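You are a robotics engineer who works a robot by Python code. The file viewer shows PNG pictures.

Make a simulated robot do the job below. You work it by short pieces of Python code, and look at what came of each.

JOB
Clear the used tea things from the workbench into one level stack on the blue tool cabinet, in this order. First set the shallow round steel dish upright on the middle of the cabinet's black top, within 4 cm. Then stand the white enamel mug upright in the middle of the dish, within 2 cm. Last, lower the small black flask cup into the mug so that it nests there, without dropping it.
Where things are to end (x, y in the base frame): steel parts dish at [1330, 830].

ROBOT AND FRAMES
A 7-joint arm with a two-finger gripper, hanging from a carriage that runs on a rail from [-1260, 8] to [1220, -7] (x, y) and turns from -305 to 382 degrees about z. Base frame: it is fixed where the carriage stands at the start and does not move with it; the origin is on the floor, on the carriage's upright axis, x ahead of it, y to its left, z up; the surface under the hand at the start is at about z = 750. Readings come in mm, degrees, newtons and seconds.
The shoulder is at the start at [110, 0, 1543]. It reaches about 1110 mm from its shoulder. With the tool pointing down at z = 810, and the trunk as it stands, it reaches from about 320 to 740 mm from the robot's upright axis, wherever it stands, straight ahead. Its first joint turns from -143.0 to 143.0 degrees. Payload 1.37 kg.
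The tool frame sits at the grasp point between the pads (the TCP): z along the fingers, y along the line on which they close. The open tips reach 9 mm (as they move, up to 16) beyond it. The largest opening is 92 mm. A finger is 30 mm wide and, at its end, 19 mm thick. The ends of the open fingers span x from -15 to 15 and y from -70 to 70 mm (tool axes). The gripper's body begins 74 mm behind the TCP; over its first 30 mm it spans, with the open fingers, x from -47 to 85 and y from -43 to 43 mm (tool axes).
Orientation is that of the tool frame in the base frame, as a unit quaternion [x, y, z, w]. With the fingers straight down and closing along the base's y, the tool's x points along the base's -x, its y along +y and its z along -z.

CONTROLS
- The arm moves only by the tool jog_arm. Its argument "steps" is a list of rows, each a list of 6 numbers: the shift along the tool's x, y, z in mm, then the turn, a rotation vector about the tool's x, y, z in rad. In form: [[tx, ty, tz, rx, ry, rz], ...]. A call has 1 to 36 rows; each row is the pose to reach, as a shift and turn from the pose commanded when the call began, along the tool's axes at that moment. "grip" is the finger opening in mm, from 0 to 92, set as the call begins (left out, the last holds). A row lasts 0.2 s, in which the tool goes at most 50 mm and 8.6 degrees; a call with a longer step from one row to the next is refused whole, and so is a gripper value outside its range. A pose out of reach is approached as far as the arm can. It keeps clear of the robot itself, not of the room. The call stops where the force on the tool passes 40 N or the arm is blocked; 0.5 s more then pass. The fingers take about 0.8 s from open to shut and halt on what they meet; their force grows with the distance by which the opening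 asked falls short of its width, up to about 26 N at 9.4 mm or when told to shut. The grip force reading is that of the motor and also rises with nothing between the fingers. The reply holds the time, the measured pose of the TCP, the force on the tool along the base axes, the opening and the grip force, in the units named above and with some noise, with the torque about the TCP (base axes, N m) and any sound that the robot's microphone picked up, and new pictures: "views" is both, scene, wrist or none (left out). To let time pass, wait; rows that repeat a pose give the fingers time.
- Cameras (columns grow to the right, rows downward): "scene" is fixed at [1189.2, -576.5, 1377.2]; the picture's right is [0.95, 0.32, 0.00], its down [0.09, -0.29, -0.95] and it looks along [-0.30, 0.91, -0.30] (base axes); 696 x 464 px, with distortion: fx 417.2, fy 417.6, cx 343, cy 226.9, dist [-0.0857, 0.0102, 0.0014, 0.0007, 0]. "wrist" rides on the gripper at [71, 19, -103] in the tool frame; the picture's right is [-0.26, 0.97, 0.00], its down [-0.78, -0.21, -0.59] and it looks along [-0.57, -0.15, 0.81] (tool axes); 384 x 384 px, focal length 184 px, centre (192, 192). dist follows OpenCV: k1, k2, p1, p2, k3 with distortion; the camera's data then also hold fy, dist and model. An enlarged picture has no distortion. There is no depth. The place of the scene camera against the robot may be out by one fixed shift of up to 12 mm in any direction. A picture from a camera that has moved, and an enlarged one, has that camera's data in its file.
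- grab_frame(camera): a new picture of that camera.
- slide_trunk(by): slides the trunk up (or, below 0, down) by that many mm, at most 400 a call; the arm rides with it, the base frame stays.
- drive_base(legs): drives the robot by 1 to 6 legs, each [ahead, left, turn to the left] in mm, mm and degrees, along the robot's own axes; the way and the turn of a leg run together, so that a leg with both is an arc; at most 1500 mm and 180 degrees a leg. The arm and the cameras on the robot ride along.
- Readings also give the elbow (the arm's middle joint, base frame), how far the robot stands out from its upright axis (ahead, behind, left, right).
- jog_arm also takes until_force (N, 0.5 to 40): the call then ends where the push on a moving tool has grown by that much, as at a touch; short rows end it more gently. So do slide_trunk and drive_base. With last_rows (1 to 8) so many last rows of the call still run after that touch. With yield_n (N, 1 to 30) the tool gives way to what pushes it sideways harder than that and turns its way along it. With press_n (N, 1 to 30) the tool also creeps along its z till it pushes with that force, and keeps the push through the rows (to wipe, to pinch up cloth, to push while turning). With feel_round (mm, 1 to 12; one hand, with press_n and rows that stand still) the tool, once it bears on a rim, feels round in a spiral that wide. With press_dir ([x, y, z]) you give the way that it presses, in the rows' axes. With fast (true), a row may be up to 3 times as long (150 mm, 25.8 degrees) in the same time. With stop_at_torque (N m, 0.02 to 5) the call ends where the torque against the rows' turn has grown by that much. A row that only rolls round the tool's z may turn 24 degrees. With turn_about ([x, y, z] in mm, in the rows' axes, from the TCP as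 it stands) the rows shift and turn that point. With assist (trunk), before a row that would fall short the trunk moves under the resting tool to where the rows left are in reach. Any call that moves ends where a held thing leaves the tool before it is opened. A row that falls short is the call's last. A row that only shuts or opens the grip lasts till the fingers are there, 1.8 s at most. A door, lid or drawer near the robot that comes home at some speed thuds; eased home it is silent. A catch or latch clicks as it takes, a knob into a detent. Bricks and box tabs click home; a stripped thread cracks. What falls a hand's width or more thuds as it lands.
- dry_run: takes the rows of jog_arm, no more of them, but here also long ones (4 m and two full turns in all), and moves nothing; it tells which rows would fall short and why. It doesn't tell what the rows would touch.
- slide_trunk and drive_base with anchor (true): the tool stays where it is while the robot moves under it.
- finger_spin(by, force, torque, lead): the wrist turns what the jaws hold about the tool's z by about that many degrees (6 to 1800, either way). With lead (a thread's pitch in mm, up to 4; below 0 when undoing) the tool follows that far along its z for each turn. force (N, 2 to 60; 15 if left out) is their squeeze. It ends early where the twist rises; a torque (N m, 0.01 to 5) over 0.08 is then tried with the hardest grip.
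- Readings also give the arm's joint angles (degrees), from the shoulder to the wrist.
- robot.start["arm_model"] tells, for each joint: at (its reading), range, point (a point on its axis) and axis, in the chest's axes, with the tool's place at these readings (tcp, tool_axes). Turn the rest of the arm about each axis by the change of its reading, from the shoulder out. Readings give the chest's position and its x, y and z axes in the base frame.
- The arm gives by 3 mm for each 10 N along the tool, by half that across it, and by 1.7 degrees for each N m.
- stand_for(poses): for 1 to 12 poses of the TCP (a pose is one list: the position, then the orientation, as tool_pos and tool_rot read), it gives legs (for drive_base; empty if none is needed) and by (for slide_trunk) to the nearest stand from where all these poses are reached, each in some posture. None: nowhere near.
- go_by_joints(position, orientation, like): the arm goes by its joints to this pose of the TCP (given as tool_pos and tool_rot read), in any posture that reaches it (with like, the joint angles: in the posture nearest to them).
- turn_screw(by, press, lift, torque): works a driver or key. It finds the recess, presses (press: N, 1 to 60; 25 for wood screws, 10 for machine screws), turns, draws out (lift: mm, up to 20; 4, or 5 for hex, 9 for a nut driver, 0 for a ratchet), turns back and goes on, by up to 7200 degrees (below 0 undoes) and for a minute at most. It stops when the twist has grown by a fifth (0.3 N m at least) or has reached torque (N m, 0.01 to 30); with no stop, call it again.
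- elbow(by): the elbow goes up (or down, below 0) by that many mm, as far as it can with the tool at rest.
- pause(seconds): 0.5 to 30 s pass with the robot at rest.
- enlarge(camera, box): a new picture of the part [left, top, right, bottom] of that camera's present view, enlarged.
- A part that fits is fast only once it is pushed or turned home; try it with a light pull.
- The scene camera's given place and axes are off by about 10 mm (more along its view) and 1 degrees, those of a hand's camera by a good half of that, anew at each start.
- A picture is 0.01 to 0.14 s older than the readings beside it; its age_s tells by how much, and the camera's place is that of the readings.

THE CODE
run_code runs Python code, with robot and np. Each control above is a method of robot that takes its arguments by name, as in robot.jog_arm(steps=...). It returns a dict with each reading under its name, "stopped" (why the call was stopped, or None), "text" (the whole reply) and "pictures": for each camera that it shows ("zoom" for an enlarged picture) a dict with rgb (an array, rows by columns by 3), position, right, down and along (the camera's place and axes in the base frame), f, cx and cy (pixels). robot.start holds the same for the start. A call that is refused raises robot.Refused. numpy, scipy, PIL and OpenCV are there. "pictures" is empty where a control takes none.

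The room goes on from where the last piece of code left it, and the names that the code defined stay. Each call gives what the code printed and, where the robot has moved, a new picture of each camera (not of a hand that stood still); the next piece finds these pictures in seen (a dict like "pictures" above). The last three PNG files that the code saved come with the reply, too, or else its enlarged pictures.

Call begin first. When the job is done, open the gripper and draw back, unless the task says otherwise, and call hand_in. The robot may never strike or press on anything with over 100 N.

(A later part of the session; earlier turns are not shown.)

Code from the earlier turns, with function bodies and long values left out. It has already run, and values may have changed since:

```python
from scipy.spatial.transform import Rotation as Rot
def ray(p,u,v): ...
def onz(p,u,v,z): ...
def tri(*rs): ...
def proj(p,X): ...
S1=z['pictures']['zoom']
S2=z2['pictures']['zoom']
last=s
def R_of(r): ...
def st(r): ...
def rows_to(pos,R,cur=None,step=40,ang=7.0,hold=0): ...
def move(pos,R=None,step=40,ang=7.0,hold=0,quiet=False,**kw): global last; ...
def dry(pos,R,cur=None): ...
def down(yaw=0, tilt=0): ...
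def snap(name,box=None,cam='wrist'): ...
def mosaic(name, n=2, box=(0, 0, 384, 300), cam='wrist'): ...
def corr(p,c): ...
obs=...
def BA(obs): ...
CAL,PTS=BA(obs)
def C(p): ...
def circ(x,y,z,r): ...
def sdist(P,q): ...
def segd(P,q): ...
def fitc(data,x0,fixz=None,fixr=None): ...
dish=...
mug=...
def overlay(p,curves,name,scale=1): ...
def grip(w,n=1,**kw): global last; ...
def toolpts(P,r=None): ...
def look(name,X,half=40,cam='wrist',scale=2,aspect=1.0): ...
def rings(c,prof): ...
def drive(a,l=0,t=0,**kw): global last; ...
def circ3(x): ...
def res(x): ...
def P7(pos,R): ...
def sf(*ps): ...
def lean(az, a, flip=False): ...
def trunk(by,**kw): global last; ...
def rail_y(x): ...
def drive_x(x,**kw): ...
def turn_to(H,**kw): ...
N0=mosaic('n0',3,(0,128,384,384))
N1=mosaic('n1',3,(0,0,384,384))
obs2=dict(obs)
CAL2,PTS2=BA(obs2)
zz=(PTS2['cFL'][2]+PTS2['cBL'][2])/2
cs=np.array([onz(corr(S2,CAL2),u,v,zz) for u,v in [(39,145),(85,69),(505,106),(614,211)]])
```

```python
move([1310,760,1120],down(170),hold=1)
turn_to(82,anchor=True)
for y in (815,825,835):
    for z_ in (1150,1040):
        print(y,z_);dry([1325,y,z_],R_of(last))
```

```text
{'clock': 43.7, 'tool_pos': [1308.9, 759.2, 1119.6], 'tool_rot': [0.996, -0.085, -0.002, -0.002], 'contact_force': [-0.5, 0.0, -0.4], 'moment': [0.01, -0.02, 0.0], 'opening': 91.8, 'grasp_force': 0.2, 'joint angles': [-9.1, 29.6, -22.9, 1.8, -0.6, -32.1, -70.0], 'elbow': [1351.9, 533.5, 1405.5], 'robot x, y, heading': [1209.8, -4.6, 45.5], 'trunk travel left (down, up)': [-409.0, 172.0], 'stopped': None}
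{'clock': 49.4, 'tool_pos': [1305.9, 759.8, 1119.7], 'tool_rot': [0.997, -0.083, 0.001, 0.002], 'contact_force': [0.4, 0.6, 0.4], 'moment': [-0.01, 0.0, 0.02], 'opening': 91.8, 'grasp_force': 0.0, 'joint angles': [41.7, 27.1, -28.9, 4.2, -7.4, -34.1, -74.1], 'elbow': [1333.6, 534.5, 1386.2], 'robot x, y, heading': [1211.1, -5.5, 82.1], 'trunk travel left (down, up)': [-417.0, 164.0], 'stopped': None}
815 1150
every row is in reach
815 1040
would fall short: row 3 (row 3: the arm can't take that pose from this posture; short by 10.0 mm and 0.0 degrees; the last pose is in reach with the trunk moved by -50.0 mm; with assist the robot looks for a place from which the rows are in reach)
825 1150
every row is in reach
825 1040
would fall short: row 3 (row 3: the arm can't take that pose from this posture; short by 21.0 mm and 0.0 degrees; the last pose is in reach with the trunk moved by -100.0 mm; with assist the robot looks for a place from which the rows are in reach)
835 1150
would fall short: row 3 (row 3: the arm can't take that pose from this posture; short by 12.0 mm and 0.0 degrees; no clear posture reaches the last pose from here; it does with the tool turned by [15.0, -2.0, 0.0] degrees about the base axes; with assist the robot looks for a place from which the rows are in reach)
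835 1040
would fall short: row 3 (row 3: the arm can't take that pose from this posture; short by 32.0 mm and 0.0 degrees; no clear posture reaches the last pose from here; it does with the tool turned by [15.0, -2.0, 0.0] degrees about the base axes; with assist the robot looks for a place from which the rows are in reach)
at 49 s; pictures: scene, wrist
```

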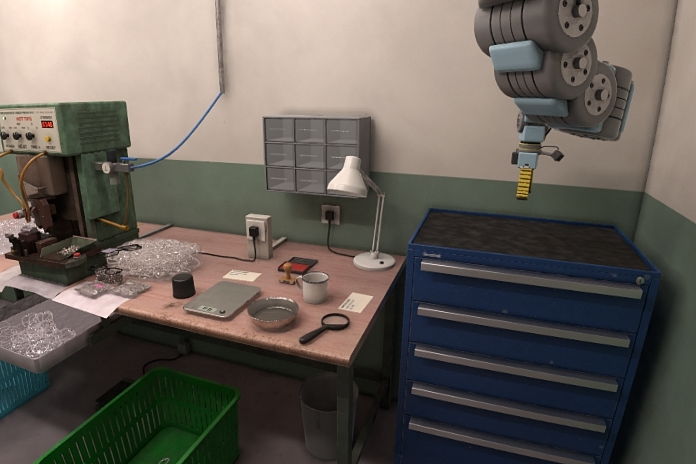

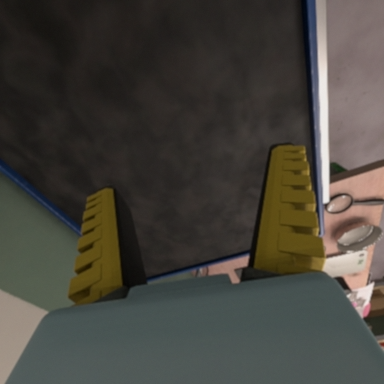

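```python
CAL1=CAL.copy();CAL=CAL2
turn_to(75)
drive_x(1000)
turn_to(55)
drive_x(850)
turn_to(33)
drive_x(100)
```

```text
{'clock': 50.5, 'tool_pos': [1399.3, 743.7, 1119.6], 'tool_rot': [0.99, -0.143, -0.001, 0.001], 'contact_force': [0.3, 0.3, 1.0], 'moment': [0.0, -0.01, -0.03], 'opening': 91.8, 'grasp_force': 0.1, 'joint angles': [41.6, 27.1, -28.9, 4.2, -7.4, -34.1, -74.1], 'elbow': [1394.7, 516.0, 1388.7], 'robot x, y, heading': [1213.9, -5.0, 75.2], 'trunk travel left (down, up)': [-417.0, 164.0], 'stopped': None}
{'clock': 52.3, 'tool_pos': [1183.2, 744.0, 1120.1], 'tool_rot': [0.99, -0.142, -0.001, 0.001], 'contact_force': [-0.4, 0.8, -0.9], 'moment': [-0.01, 0.0, -0.02], 'opening': 91.8, 'grasp_force': 0.0, 'joint angles': [41.6, 27.1, -28.9, 4.2, -7.4, -34.1, -74.1], 'elbow': [1183.1, 517.1, 1387.7], 'robot x, y, heading': [995.6, -7.2, 75.3], 'trunk travel left (down, up)': [-417.0, 164.0], 'stopped': None}
{'clock': 53.9, 'tool_pos': [1431.7, 632.7, 1119.9], 'tool_rot': [0.949, -0.315, -0.001, 0.002], 'contact_force': [-0.1, -0.3, 0.2], 'moment': [0.0, 0.01, -0.02], 'opening': 91.8, 'grasp_force': 0.0, 'joint angles': [41.6, 27.1, -28.9, 4.2, -7.4, -34.1, -74.1], 'elbow': [1349.5, 421.2, 1386.2], 'robot x, y, heading': [994.7, -6.4, 55.3], 'trunk travel left (down, up)': [-417.0, 164.0], 'stopped': None}
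{'clock': 55.4, 'tool_pos': [1287.4, 633.5, 1119.7], 'tool_rot': [0.949, -0.316, 0.0, 0.002], 'contact_force': [-0.1, -0.1, -0.8], 'moment': [-0.02, -0.04, 0.02], 'opening': 91.8, 'grasp_force': 0.1, 'joint angles': [41.7, 27.1, -28.9, 4.2, -7.4, -34.1, -74.1], 'elbow': [1206.5, 421.0, 1386.8], 'robot x, y, heading': [855.6, -4.1, 54.9], 'trunk travel left (down, up)': [-417.0, 164.0], 'stopped': None}
{'clock': 57.1, 'tool_pos': [1491.7, 428.1, 1119.3], 'tool_rot': [0.873, -0.487, -0.001, 0.002], 'contact_force': [-0.6, 0.3, 0.3], 'moment': [-0.02, 0.01, -0.01], 'opening': 91.8, 'grasp_force': 0.0, 'joint angles': [41.6, 27.1, -28.9, 4.2, -7.4, -34.1, -74.1], 'elbow': [1339.7, 260.6, 1388.5], 'robot x, y, heading': [852.8, -7.0, 33.1], 'trunk travel left (down, up)': [-417.0, 164.0], 'stopped': None}
{'clock': 61.3, 'tool_pos': [737.6, 432.3, 1120.3], 'tool_rot': [0.873, -0.488, -0.001, 0.002], 'contact_force': [0.5, 0.5, 0.3], 'moment': [-0.01, -0.01, 0.0], 'opening': 91.8, 'grasp_force': 0.1, 'joint angles': [41.7, 27.1, -28.9, 4.2, -7.4, -34.1, -74.1], 'elbow': [584.2, 267.6, 1388.7], 'robot x, y, heading': [97.3, -1.0, 33.3], 'trunk travel left (down, up)': [-417.0, 164.0], 'stopped': None}
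at 61 s; pictures: scene, wrist
```

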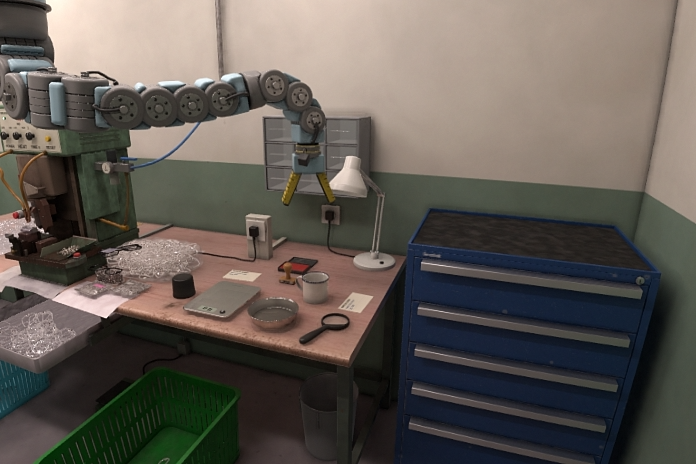

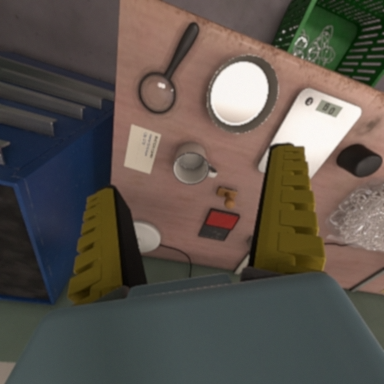

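```python
def path_rows(wps,step=45,ang=8.0,cur=None):
    cur=cur or last
    p0=np.array(cur['tool_pos']);R0=R_of(cur);pa,Ra=p0,R0;rows=[]
    for pb,Rb in wps:
        pb=np.array(pb,float);rv=(Ra.inv()*Rb).as_rotvec()
        n=int(max(1,np.ceil(np.linalg.norm(pb-pa)/step),np.ceil(np.degrees(np.linalg.norm(rv))/ang)))
        for i in range(1,n+1):
            p=pa+(pb-pa)*i/n;R=Ra*Rot.from_rotvec(rv*i/n)
            rows.append([float(x) for x in np.r_[R0.inv().apply(p-p0),(R0.inv()*R).as_rotvec()]])
        pa,Ra=pb,Rb
    return rows
def dryp(wps,**kw):
    rows=path_rows(wps,**kw);r=robot.dry_run(steps=rows);print(len(rows),r['text']);return r
for az in (90,70,50):
  for fl in (True,False):
    u=np.array([np.cos(np.radians(az)),np.sin(np.radians(az)),0])
    g=np.array([633,398,780])-69*u
    R=lean(az,42,fl)
    print(az,fl,end=' ');dryp([(g+[0,0,170],R),(g,R)])
```

```text
90 True 13 would fall short: row 13 (row 13: joint 7 at its end (1 is at the shoulder); short by 22.0 mm and 0.0 degrees; another posture of the arm reaches the last pose; with assist the robot looks for a place from which the rows are in reach)
90 False 20 every row is in reach
70 True 12 every row is in reach
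70 False 23 every row is in reach
50 True 10 every row is in reach
50 False 25 every row is in reach
at 61 s; pictures: scene, wrist
```

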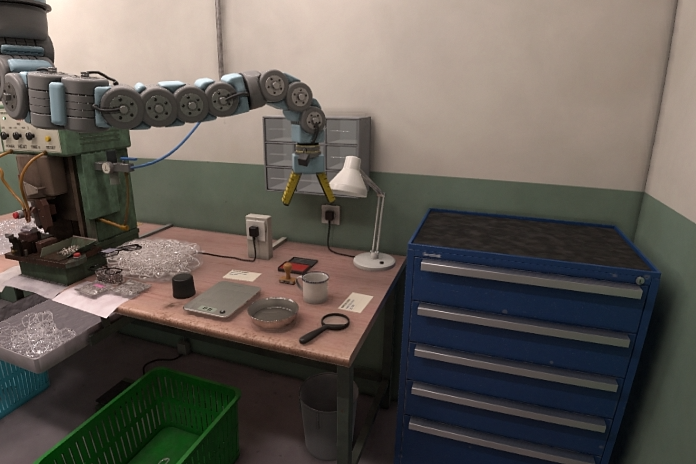

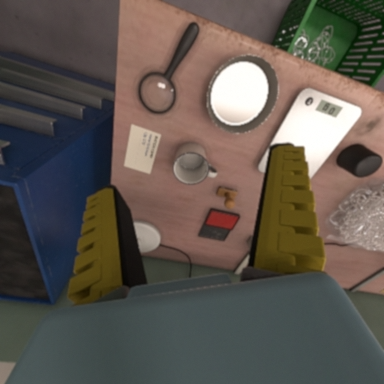

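```python
def go(wps,step=45,ang=8.0,hold=0,quiet=False,**kw):
    global last
    rows=path_rows(wps,step,ang);rows+= [rows[-1]]*hold
    last=robot.jog_arm(steps=rows,**kw)
    if not quiet or last['stopped']: st(last)
    return last
AZ=55;U=np.array([np.cos(np.radians(AZ)),np.sin(np.radians(AZ)),0]);RD=lean(AZ,42,True)
DC=np.array([633,398,0.])
g=DC-72*U+[0,0,780]
go([(g+[0,0,200],RD),(g+[0,0,90],RD)],step=35,ang=6,hold=2,grip=22)
A1=look('a1',g+[0,0,35],45,'scene',2)
A2=look('a2',DC+[0,0,780]-30*U,90,'wrist',2)
```

```text
{'clock': 65.2, 'tool_pos': [589.5, 339.4, 868.9], 'tool_rot': [0.89, -0.28, 0.109, -0.343], 'contact_force': [0.1, 0.5, 0.1], 'moment': [0.0, 0.0, -0.03], 'opening': 23.6, 'grasp_force': 3.4, 'joint angles': [25.0, -3.3, -16.9, 27.7, 2.7, -25.1, -150.8], 'elbow': [263.9, 188.8, 1062.1], 'robot x, y, heading': [97.0, -0.9, 33.3], 'trunk travel left (down, up)': [-417.0, 164.0], 'stopped': None}
at 65 s; pictures: scene, wrist, a1.png, a2.png
```

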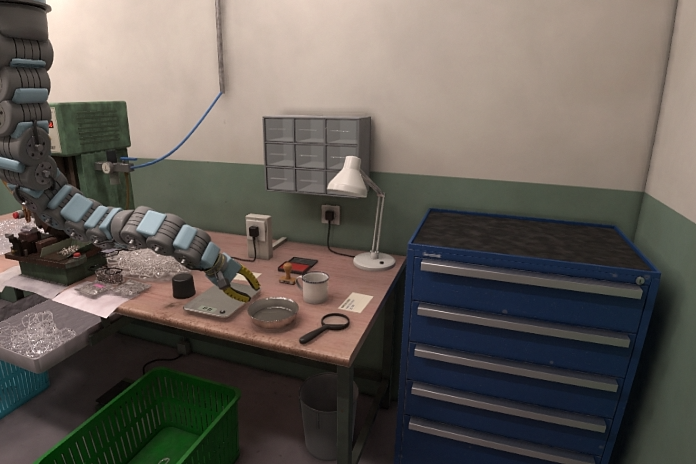

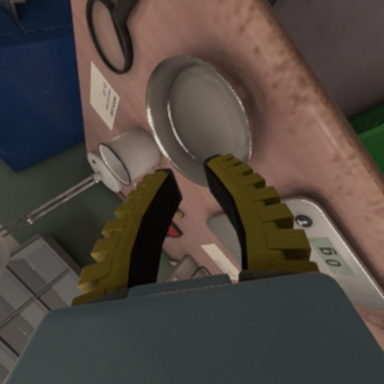

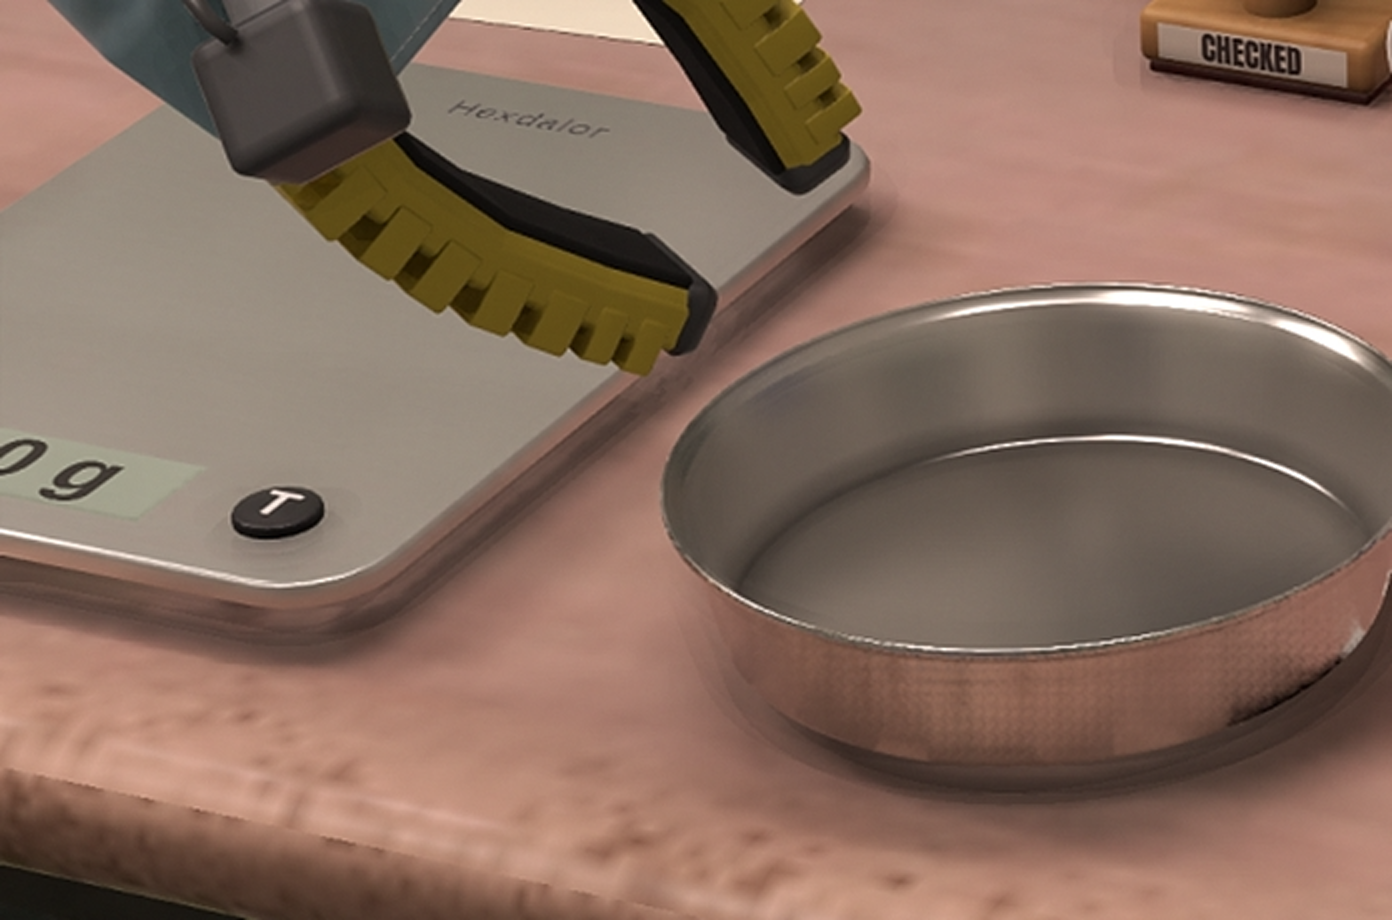

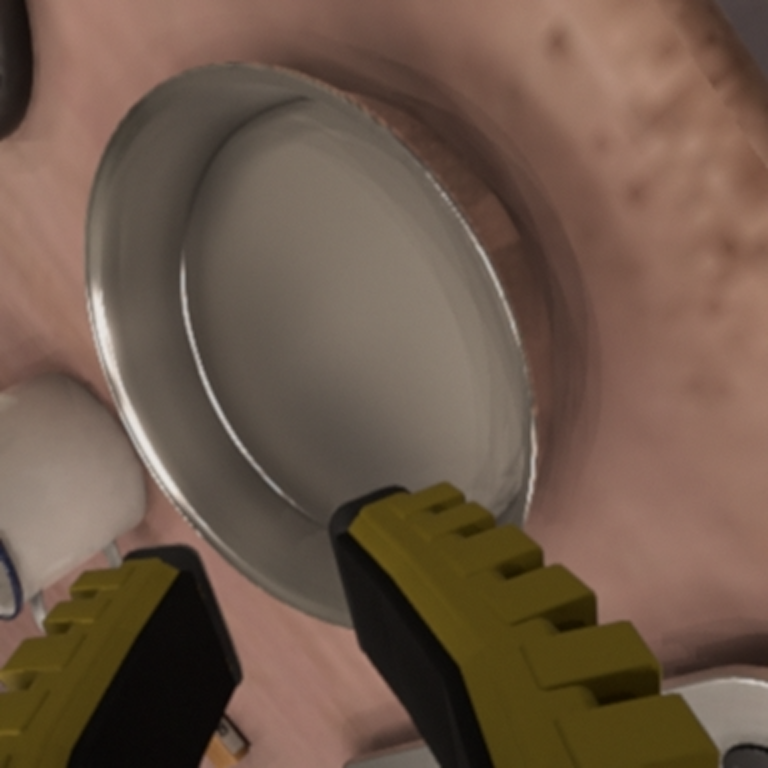

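```python
def onplane(p,u,v,P0,n):
    o,d=ray(C(p),u,v);return o+d*((np.array(P0)-o)@n)/(d@n)
def totool(X,r=None):
    r=r or last;return R_of(r).inv().apply(np.array(X)-np.array(r['tool_pos']))
nx=R_of(last).apply([1,0,0])
for nme,uv in dict(o_padtip=(700,290),o_cap1=(717,302),o_cap2=(695,348),o_back=(647,376),o_back2=(555,357),o_back3=(440,311),o_back4=(327,241),o_pad2=(490,230),i_cap1=(797,192),i_cap2=(849,150),i_back=(863,108),i_padtip=(783,170),i_pad2=(700,50)).items():
    X=onplane(A1,*uv,toolpts([15,0,0]),nx);print(nme,totool(X),'r,z',np.array([-(X-DC)@U,X[2]]))
d2=fitc([(A2,[(86,270),(225,62),(536,440),(190,528),(440,185),(340,622)])],dish,fixz=793)
d3=fitc([(A1,[(661,500),(1100,283),(1000,655),(750,608),(800,346)])],dish,fixz=793)
overlay(A1,rings(d3,[(793,74),(785,70),(775,67),(762,63)]),'o1')
```

```text
o_padtip [15.  10.9  7.6] r,z [ 75.9 856. ]
o_cap1 [15.  10.8 12.2] r,z [ 72.8 852.6]
o_cap2 [15.  19.8 14.8] r,z [ 77.6 844.6]
o_back [15.  28.8 10.5] r,z [ 87.3 841.8]
o_back2 [15.  35.6 -7.8] r,z [104.5 850.8]
o_back3 [ 15.   40.7 -33. ] r,z [125.3 866.1]
o_back4 [ 15.   42.1 -60.4] r,z [144.7 885.4]
o_pad2 [ 15.   24.2 -35.7] r,z [114.9 879.1]
i_cap1 [ 15.  -13.6  10.7] r,z [ 55.7 870.1]
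i_cap2 [ 15.  -25.3  13.8] r,z [ 44.9 875.7]
i_back [ 15.  -32.9  10.3] r,z [ 41.6 883.4]
i_padtip [ 15.  -15.2   5.2] r,z [ 58.2 875.3]
i_pad2 [ 15.  -23.2 -25.4] r,z [ 72.9 903.3]
[630.8 395.3 793.   73.9] res [-0.1  0.1  0.7  4.8 -0.5 -2.5  0. ]
[634.3 397.3 793.   75.9] res [-0.4  0.  -0.3  0.7  0.2  0. ]
at 65 s; pictures: o1.png
```

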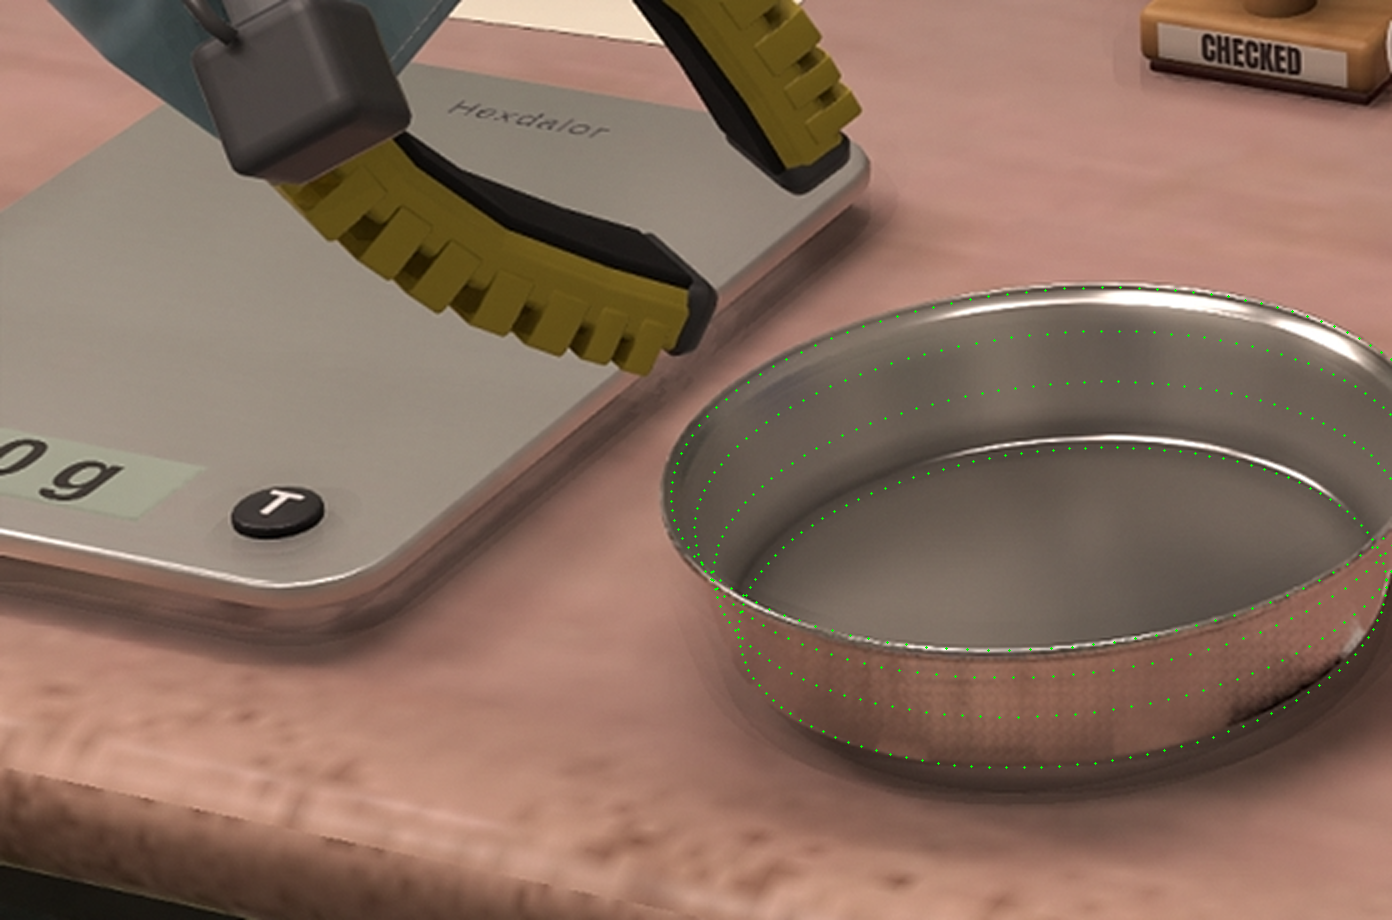

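```python
DC=np.array([632,397,0.])
def dp(r,z): return DC-r*U+[0,0,z]
go([(dp(80,825),RD)],step=20,hold=2,grip=18)
go([(dp(80,810),RD),(dp(78,800),RD),(dp(73,784),RD)],step=4,hold=2,until_force=3)
A3=look('a3',dp(60,785),30,'scene',2)
A4=look('a4',dp(70,780),70,'wrist',2)
```

```text
{'clock': 66.2, 'tool_pos': [586.7, 332.0, 826.0], 'tool_rot': [0.89, -0.281, 0.108, -0.342], 'contact_force': [0.1, 0.3, 0.9], 'moment': [0.05, 0.03, -0.01], 'opening': 18.9, 'grasp_force': 3.2, 'joint angles': [26.8, -3.0, -12.7, 25.3, 10.6, -22.5, -150.6], 'elbow': [264.8, 164.0, 1038.1], 'robot x, y, heading': [97.0, -0.9, 33.3], 'trunk travel left (down, up)': [-417.0, 164.0], 'stopped': None}
{'clock': 69.4, 'tool_pos': [591.6, 335.5, 783.2], 'tool_rot': [0.891, -0.282, 0.106, -0.341], 'contact_force': [0.0, -0.2, 0.3], 'moment': [0.01, -0.02, 0.04], 'opening': 18.9, 'grasp_force': 2.9, 'joint angles': [28.0, -1.9, -10.8, 22.2, 14.8, -19.6, -151.8], 'elbow': [276.8, 155.6, 1022.3], 'robot x, y, heading': [97.0, -0.9, 33.3], 'trunk travel left (down, up)': [-417.0, 164.0], 'stopped': None}
at 69 s; pictures: scene, wrist, a3.png, a4.png
```

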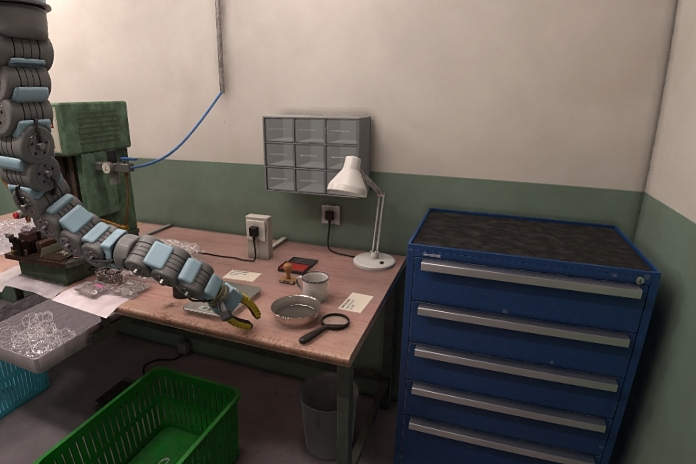

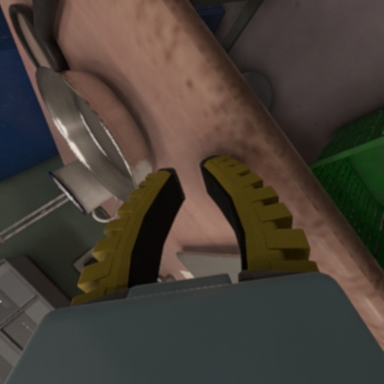

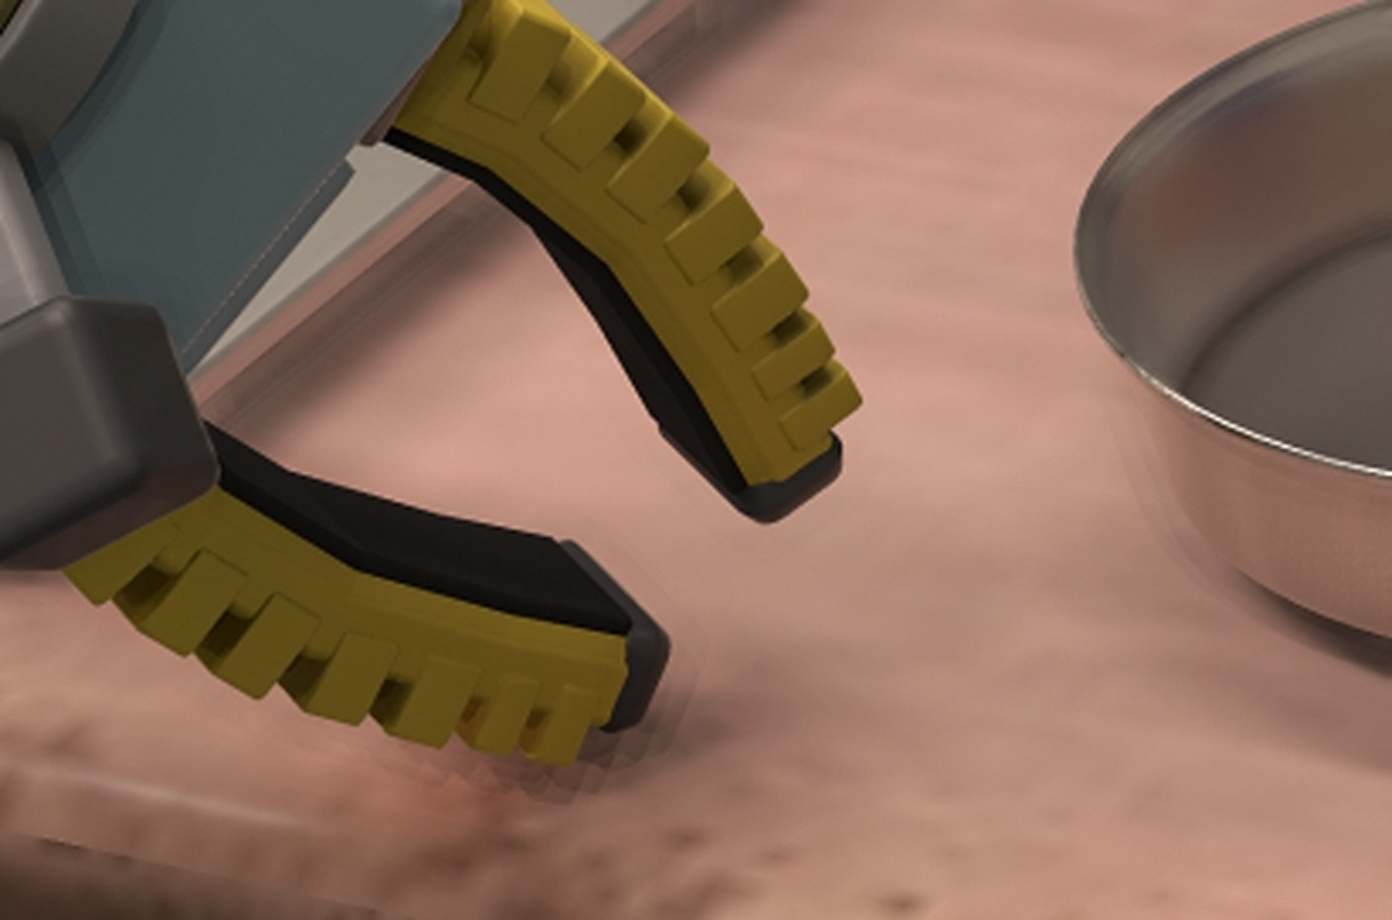

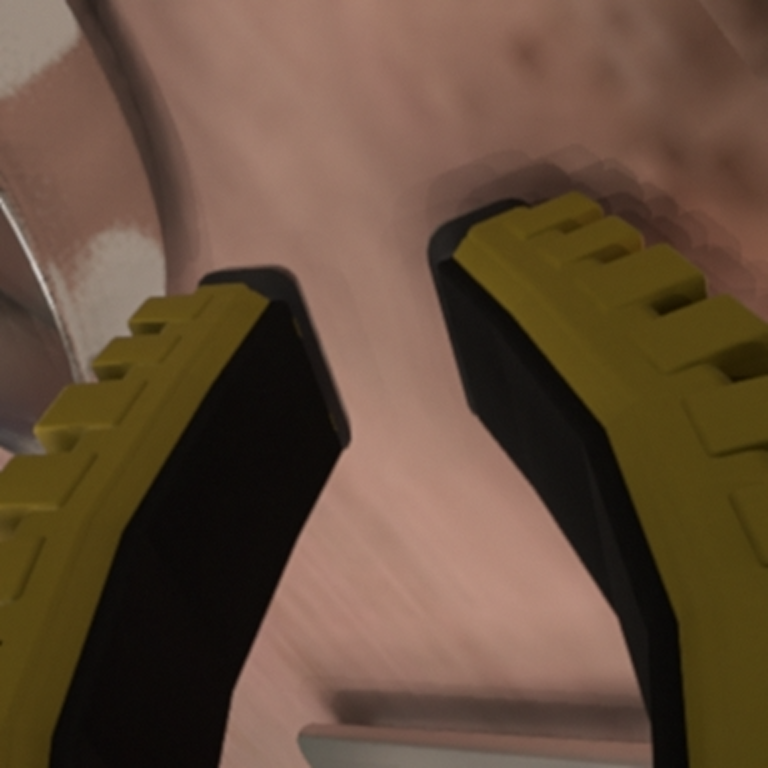

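```python
go([(dp(75,870),RD)],step=20,hold=2)
B1=snap('b1',[235,255,365,355],'scene');B1['cam']='scene'
B2=look('b2',[700,450,780],90,'wrist',2)
overlay(B1,[circ(*dish),circ(*mug),circ(815.5,446,757,40)],'o1',2)
```

```text
{'clock': 70.9, 'tool_pos': [588.6, 336.6, 872.1], 'tool_rot': [0.89, -0.282, 0.109, -0.342], 'contact_force': [0.2, 0.4, -0.2], 'moment': [-0.02, 0.01, -0.01], 'opening': 18.9, 'grasp_force': 3.3, 'joint angles': [23.0, -3.3, -14.6, 28.1, 5.6, -25.1, -147.2], 'elbow': [261.5, 173.9, 1054.8], 'robot x, y, heading': [97.0, -0.9, 33.3], 'trunk travel left (down, up)': [-417.0, 164.0], 'stopped': None}
at 71 s; pictures: scene, wrist, b2.png, o1.png
```

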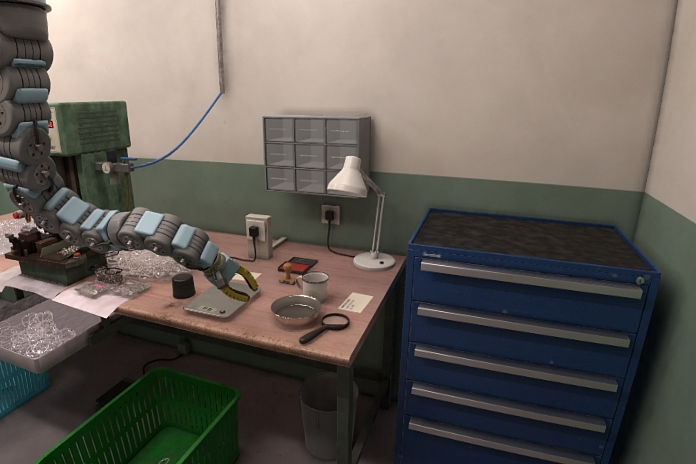

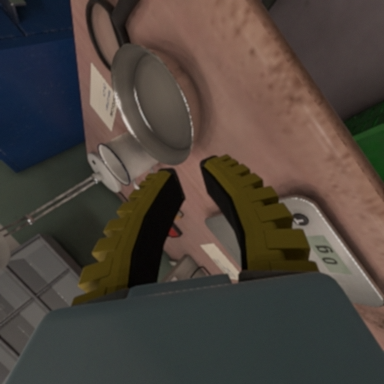

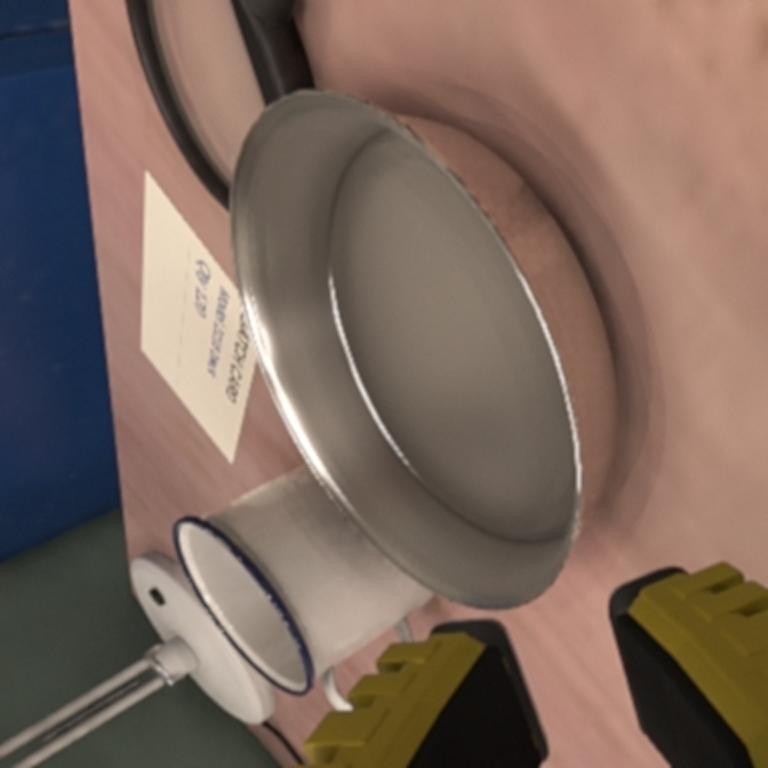

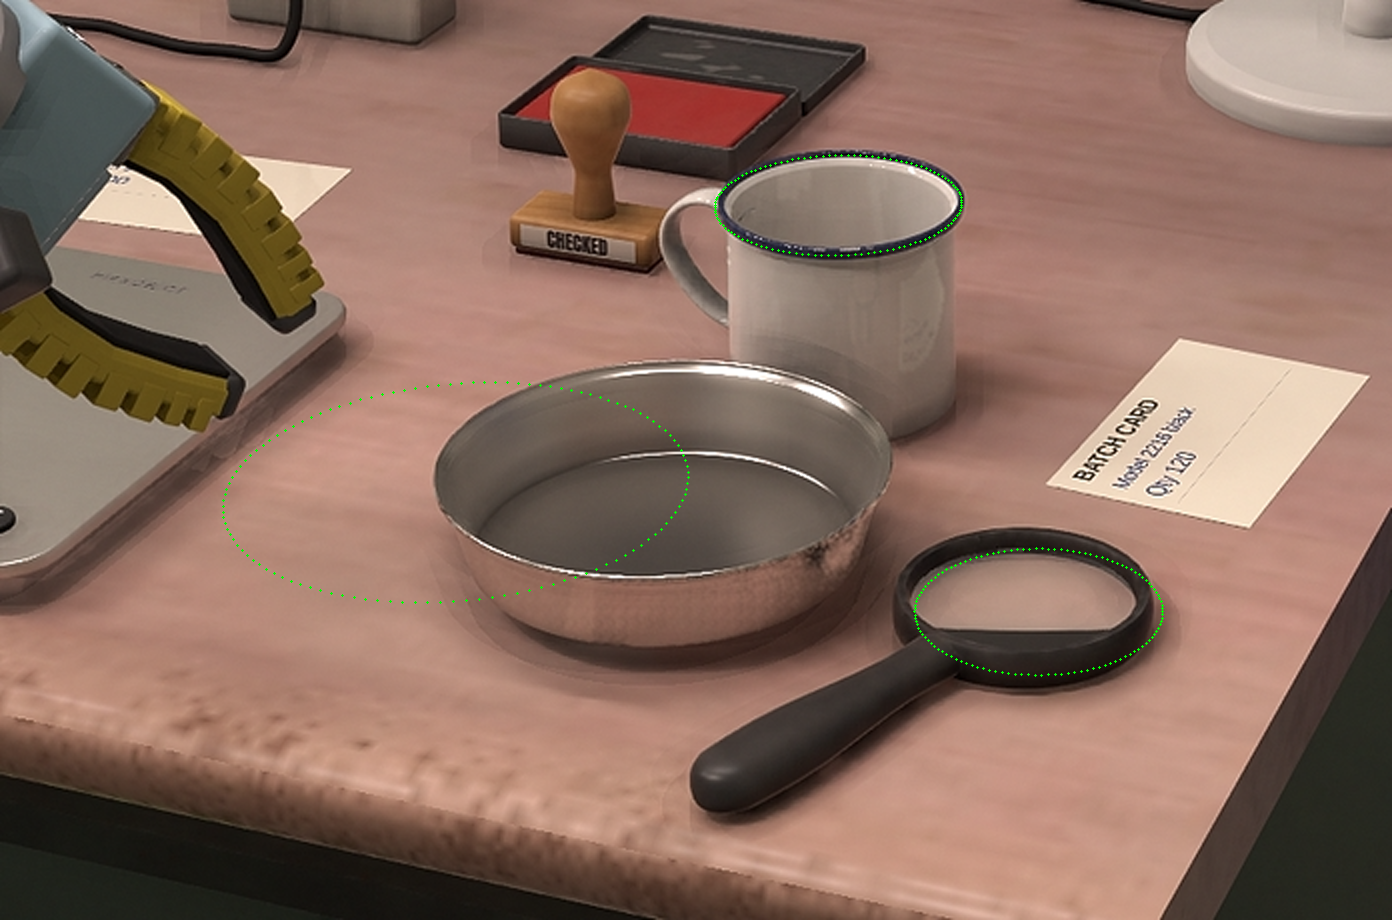

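```python
print('magnifier handle end',onz(C(S1),438,342,760),onz(C(B1),691/2,780/2,760),'ring top',onz(C(S1),541,262,762),onz(C(B1),1026/2,528/2,762))
B1pts=[(433/2,483/2),(680/2,359/2),(893/2,462/2),(630/2,579/2)]
B2pts=[(230,205),(310,90),(583,490),(495,609),(520,265),(305,460)]
d4=fitc([(B1,B1pts),(B2,B2pts)],[690,440,793,74.5],fixz=793)
fitc([(B1,B1pts)],[690,440,793,74.5],fixz=793);fitc([(B2,B2pts)],[690,440,793,74.5],fixz=793)
DC=np.array([d4[0],d4[1],0.])
dryp([(dp(95,850),RD),(dp(92,812),RD),(dp(72,783),RD)])
```

```text
magnifier handle end [755.7 312.  760. ] [753.9 313.3 760. ] ring top [796.2 486.9 762. ] [796.9 486.5 762. ]
[686.5 432.8 793.   74.5] res [-5.   1.6  5.9  0.6 -0.3 -0.9  0.8 -4.8  1.9  1.4 -0.2]
[689.6 434.5 793.   75. ] res [-0.3  0.8 -0.3  0.7  0. ]
[686.4 432.1 793.   74.1] res [ 1.1 -1.   0.5 -3.3  0.9  2.7  0. ]
4 every row is in reach
at 71 s; pictures: scene, wrist
```

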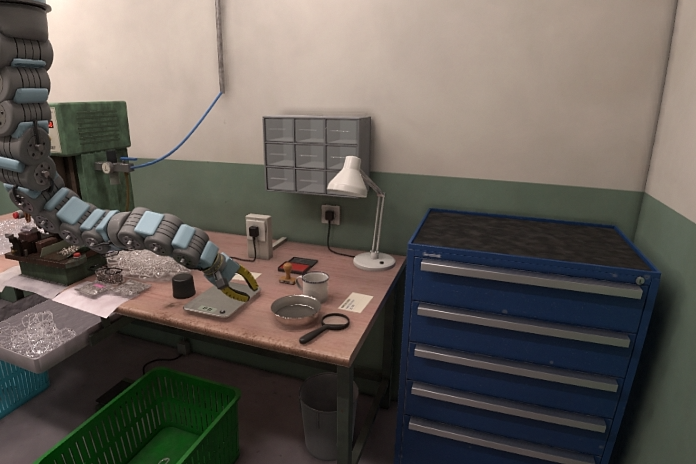

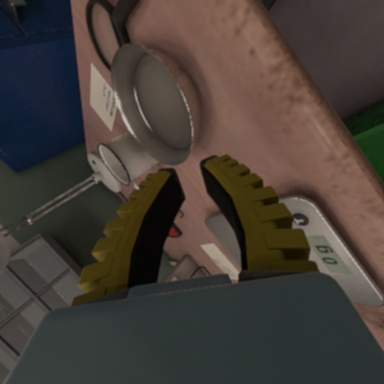

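```python
DC=np.array([687,433,0.])
go([(dp(100,850),RD)],step=25,hold=2,grip=30)
go([(dp(92,812),RD)],step=8,hold=3)
def rz(r=None):
    r=r or last;p=np.array(r['tool_pos']);d=p-DC;return np.array([-d@U,d@np.array([U[1],-U[0],0]),p[2]])
print(rz())
A3=look('a3',dp(65,790),30,'scene',2)
A4=look('a4',dp(70,790),70,'wrist',2)
```

```text
{'clock': 71.8, 'tool_pos': [628.1, 350.1, 848.1], 'tool_rot': [0.89, -0.282, 0.109, -0.342], 'contact_force': [-0.8, 0.2, -0.3], 'moment': [0.01, 0.04, -0.01], 'opening': 30.7, 'grasp_force': 2.8, 'joint angles': [26.1, -0.7, -13.0, 24.4, 7.9, -23.0, -146.2], 'elbow': [309.9, 176.1, 1048.5], 'robot x, y, heading': [97.0, -0.9, 33.3], 'trunk travel left (down, up)': [-417.0, 164.0], 'stopped': None}
{'clock': 73.5, 'tool_pos': [635.3, 357.4, 811.3], 'tool_rot': [0.891, -0.278, 0.109, -0.342], 'contact_force': [-0.4, -1.1, -0.2], 'moment': [0.0, 0.01, 0.01], 'opening': 30.7, 'grasp_force': 2.9, 'joint angles': [28.4, 0.3, -12.5, 21.4, 10.2, -20.4, -149.0], 'elbow': [317.5, 171.9, 1039.8], 'robot x, y, heading': [97.0, -0.9, 33.3], 'trunk travel left (down, up)': [-417.0, 164.0], 'stopped': None}
[ 91.6   1.  811.3]
at 74 s; pictures: scene, wrist, a3.png, a4.png
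```

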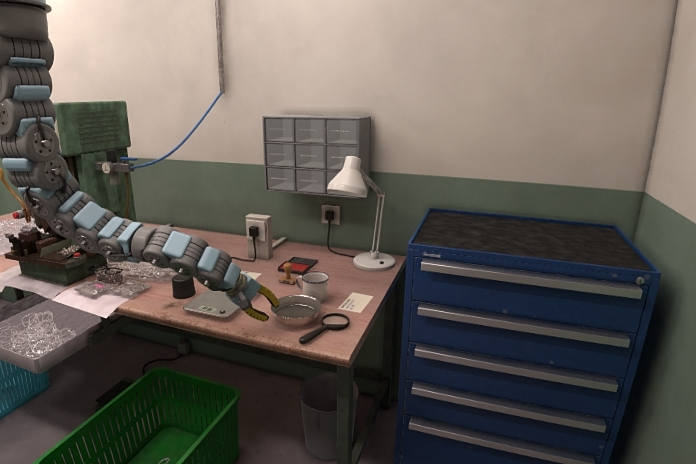

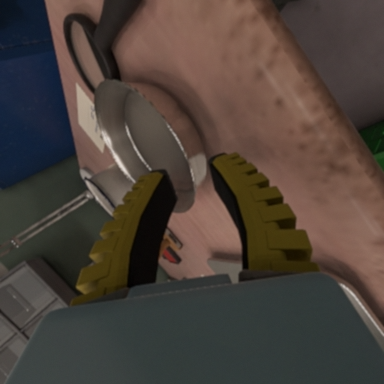

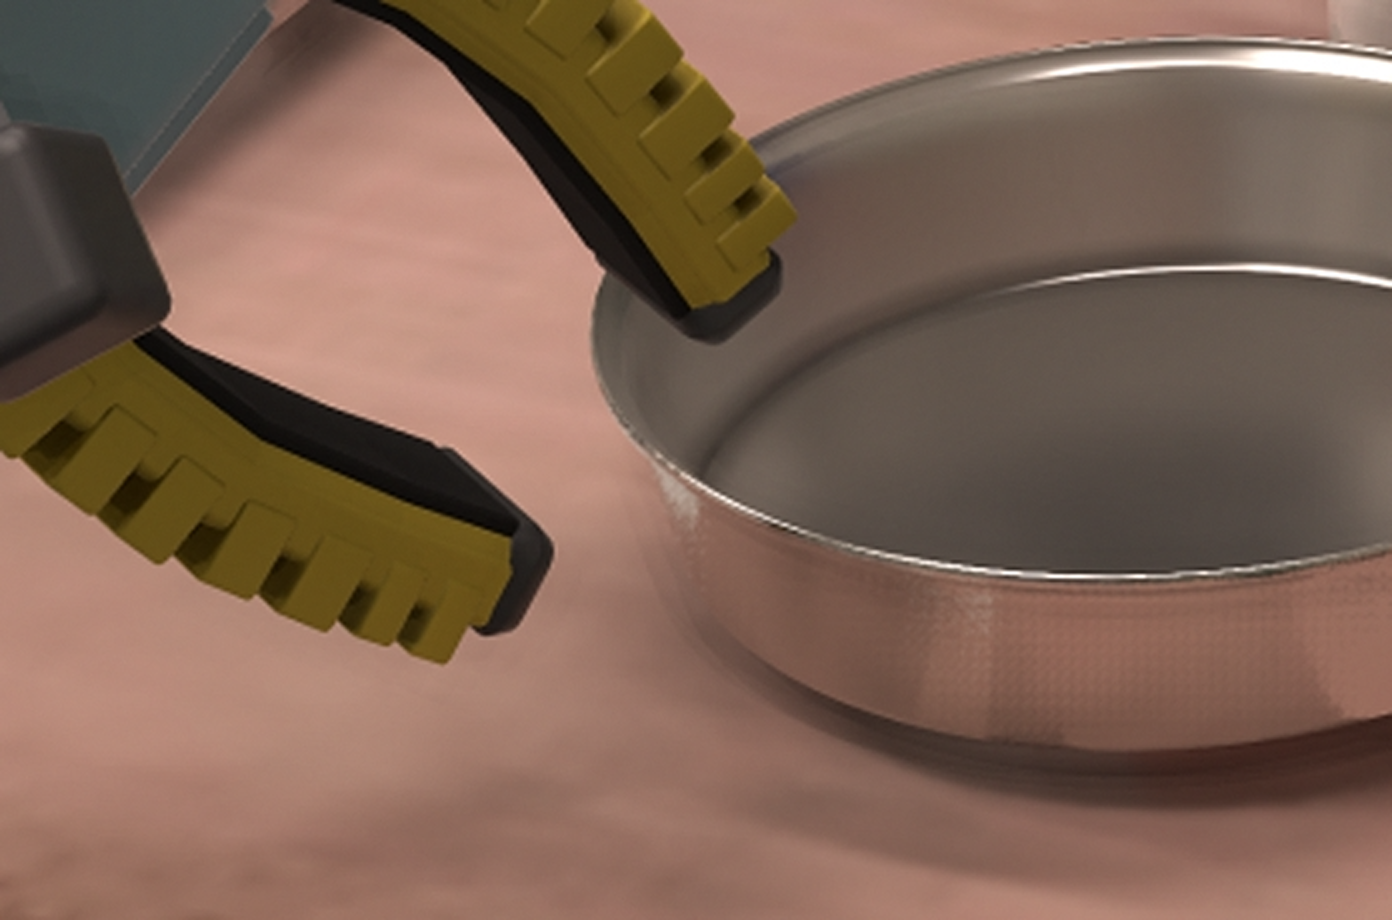

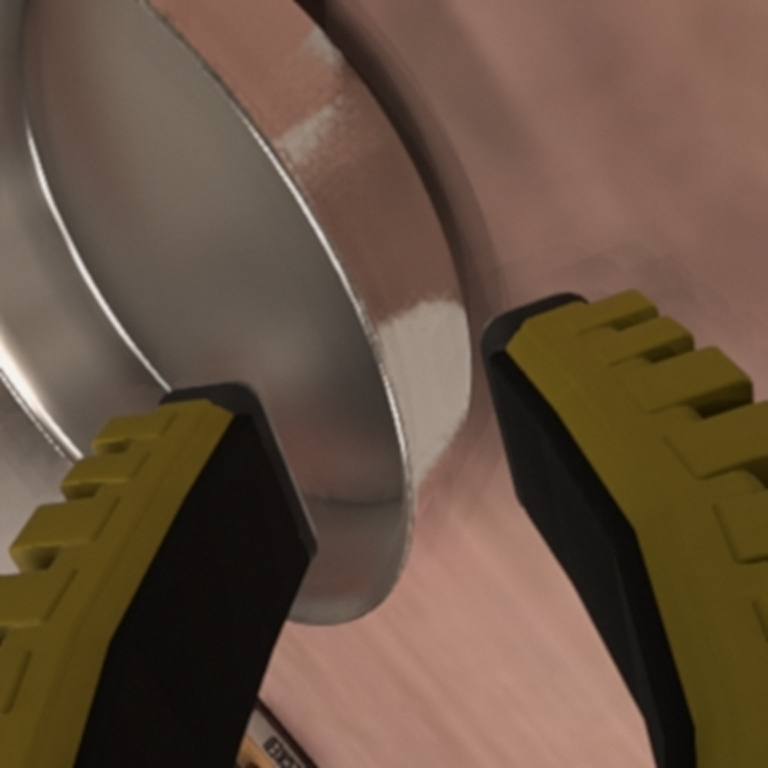

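```python
go([(dp(76,793),RD)],step=4,hold=3,until_force=2.5)
print(rz())
A3=look('a3',dp(65,790),30,'scene',2)
A4=look('a4',dp(70,785),70,'wrist',2)
```

```text
{'clock': 75.7, 'tool_pos': [643.1, 370.3, 793.2], 'tool_rot': [0.892, -0.279, 0.105, -0.341], 'contact_force': [0.3, 0.9, 0.5], 'moment': [-0.01, -0.01, -0.01], 'opening': 30.7, 'grasp_force': 2.3, 'joint angles': [28.6, 1.5, -12.2, 19.2, 10.5, -18.7, -148.4], 'elbow': [333.4, 176.8, 1037.4], 'robot x, y, heading': [97.0, -0.9, 33.3], 'trunk travel left (down, up)': [-417.0, 164.0], 'stopped': None}
[ 76.5   0.  793.2]
at 76 s; pictures: scene, wrist, a3.png, a4.png
```

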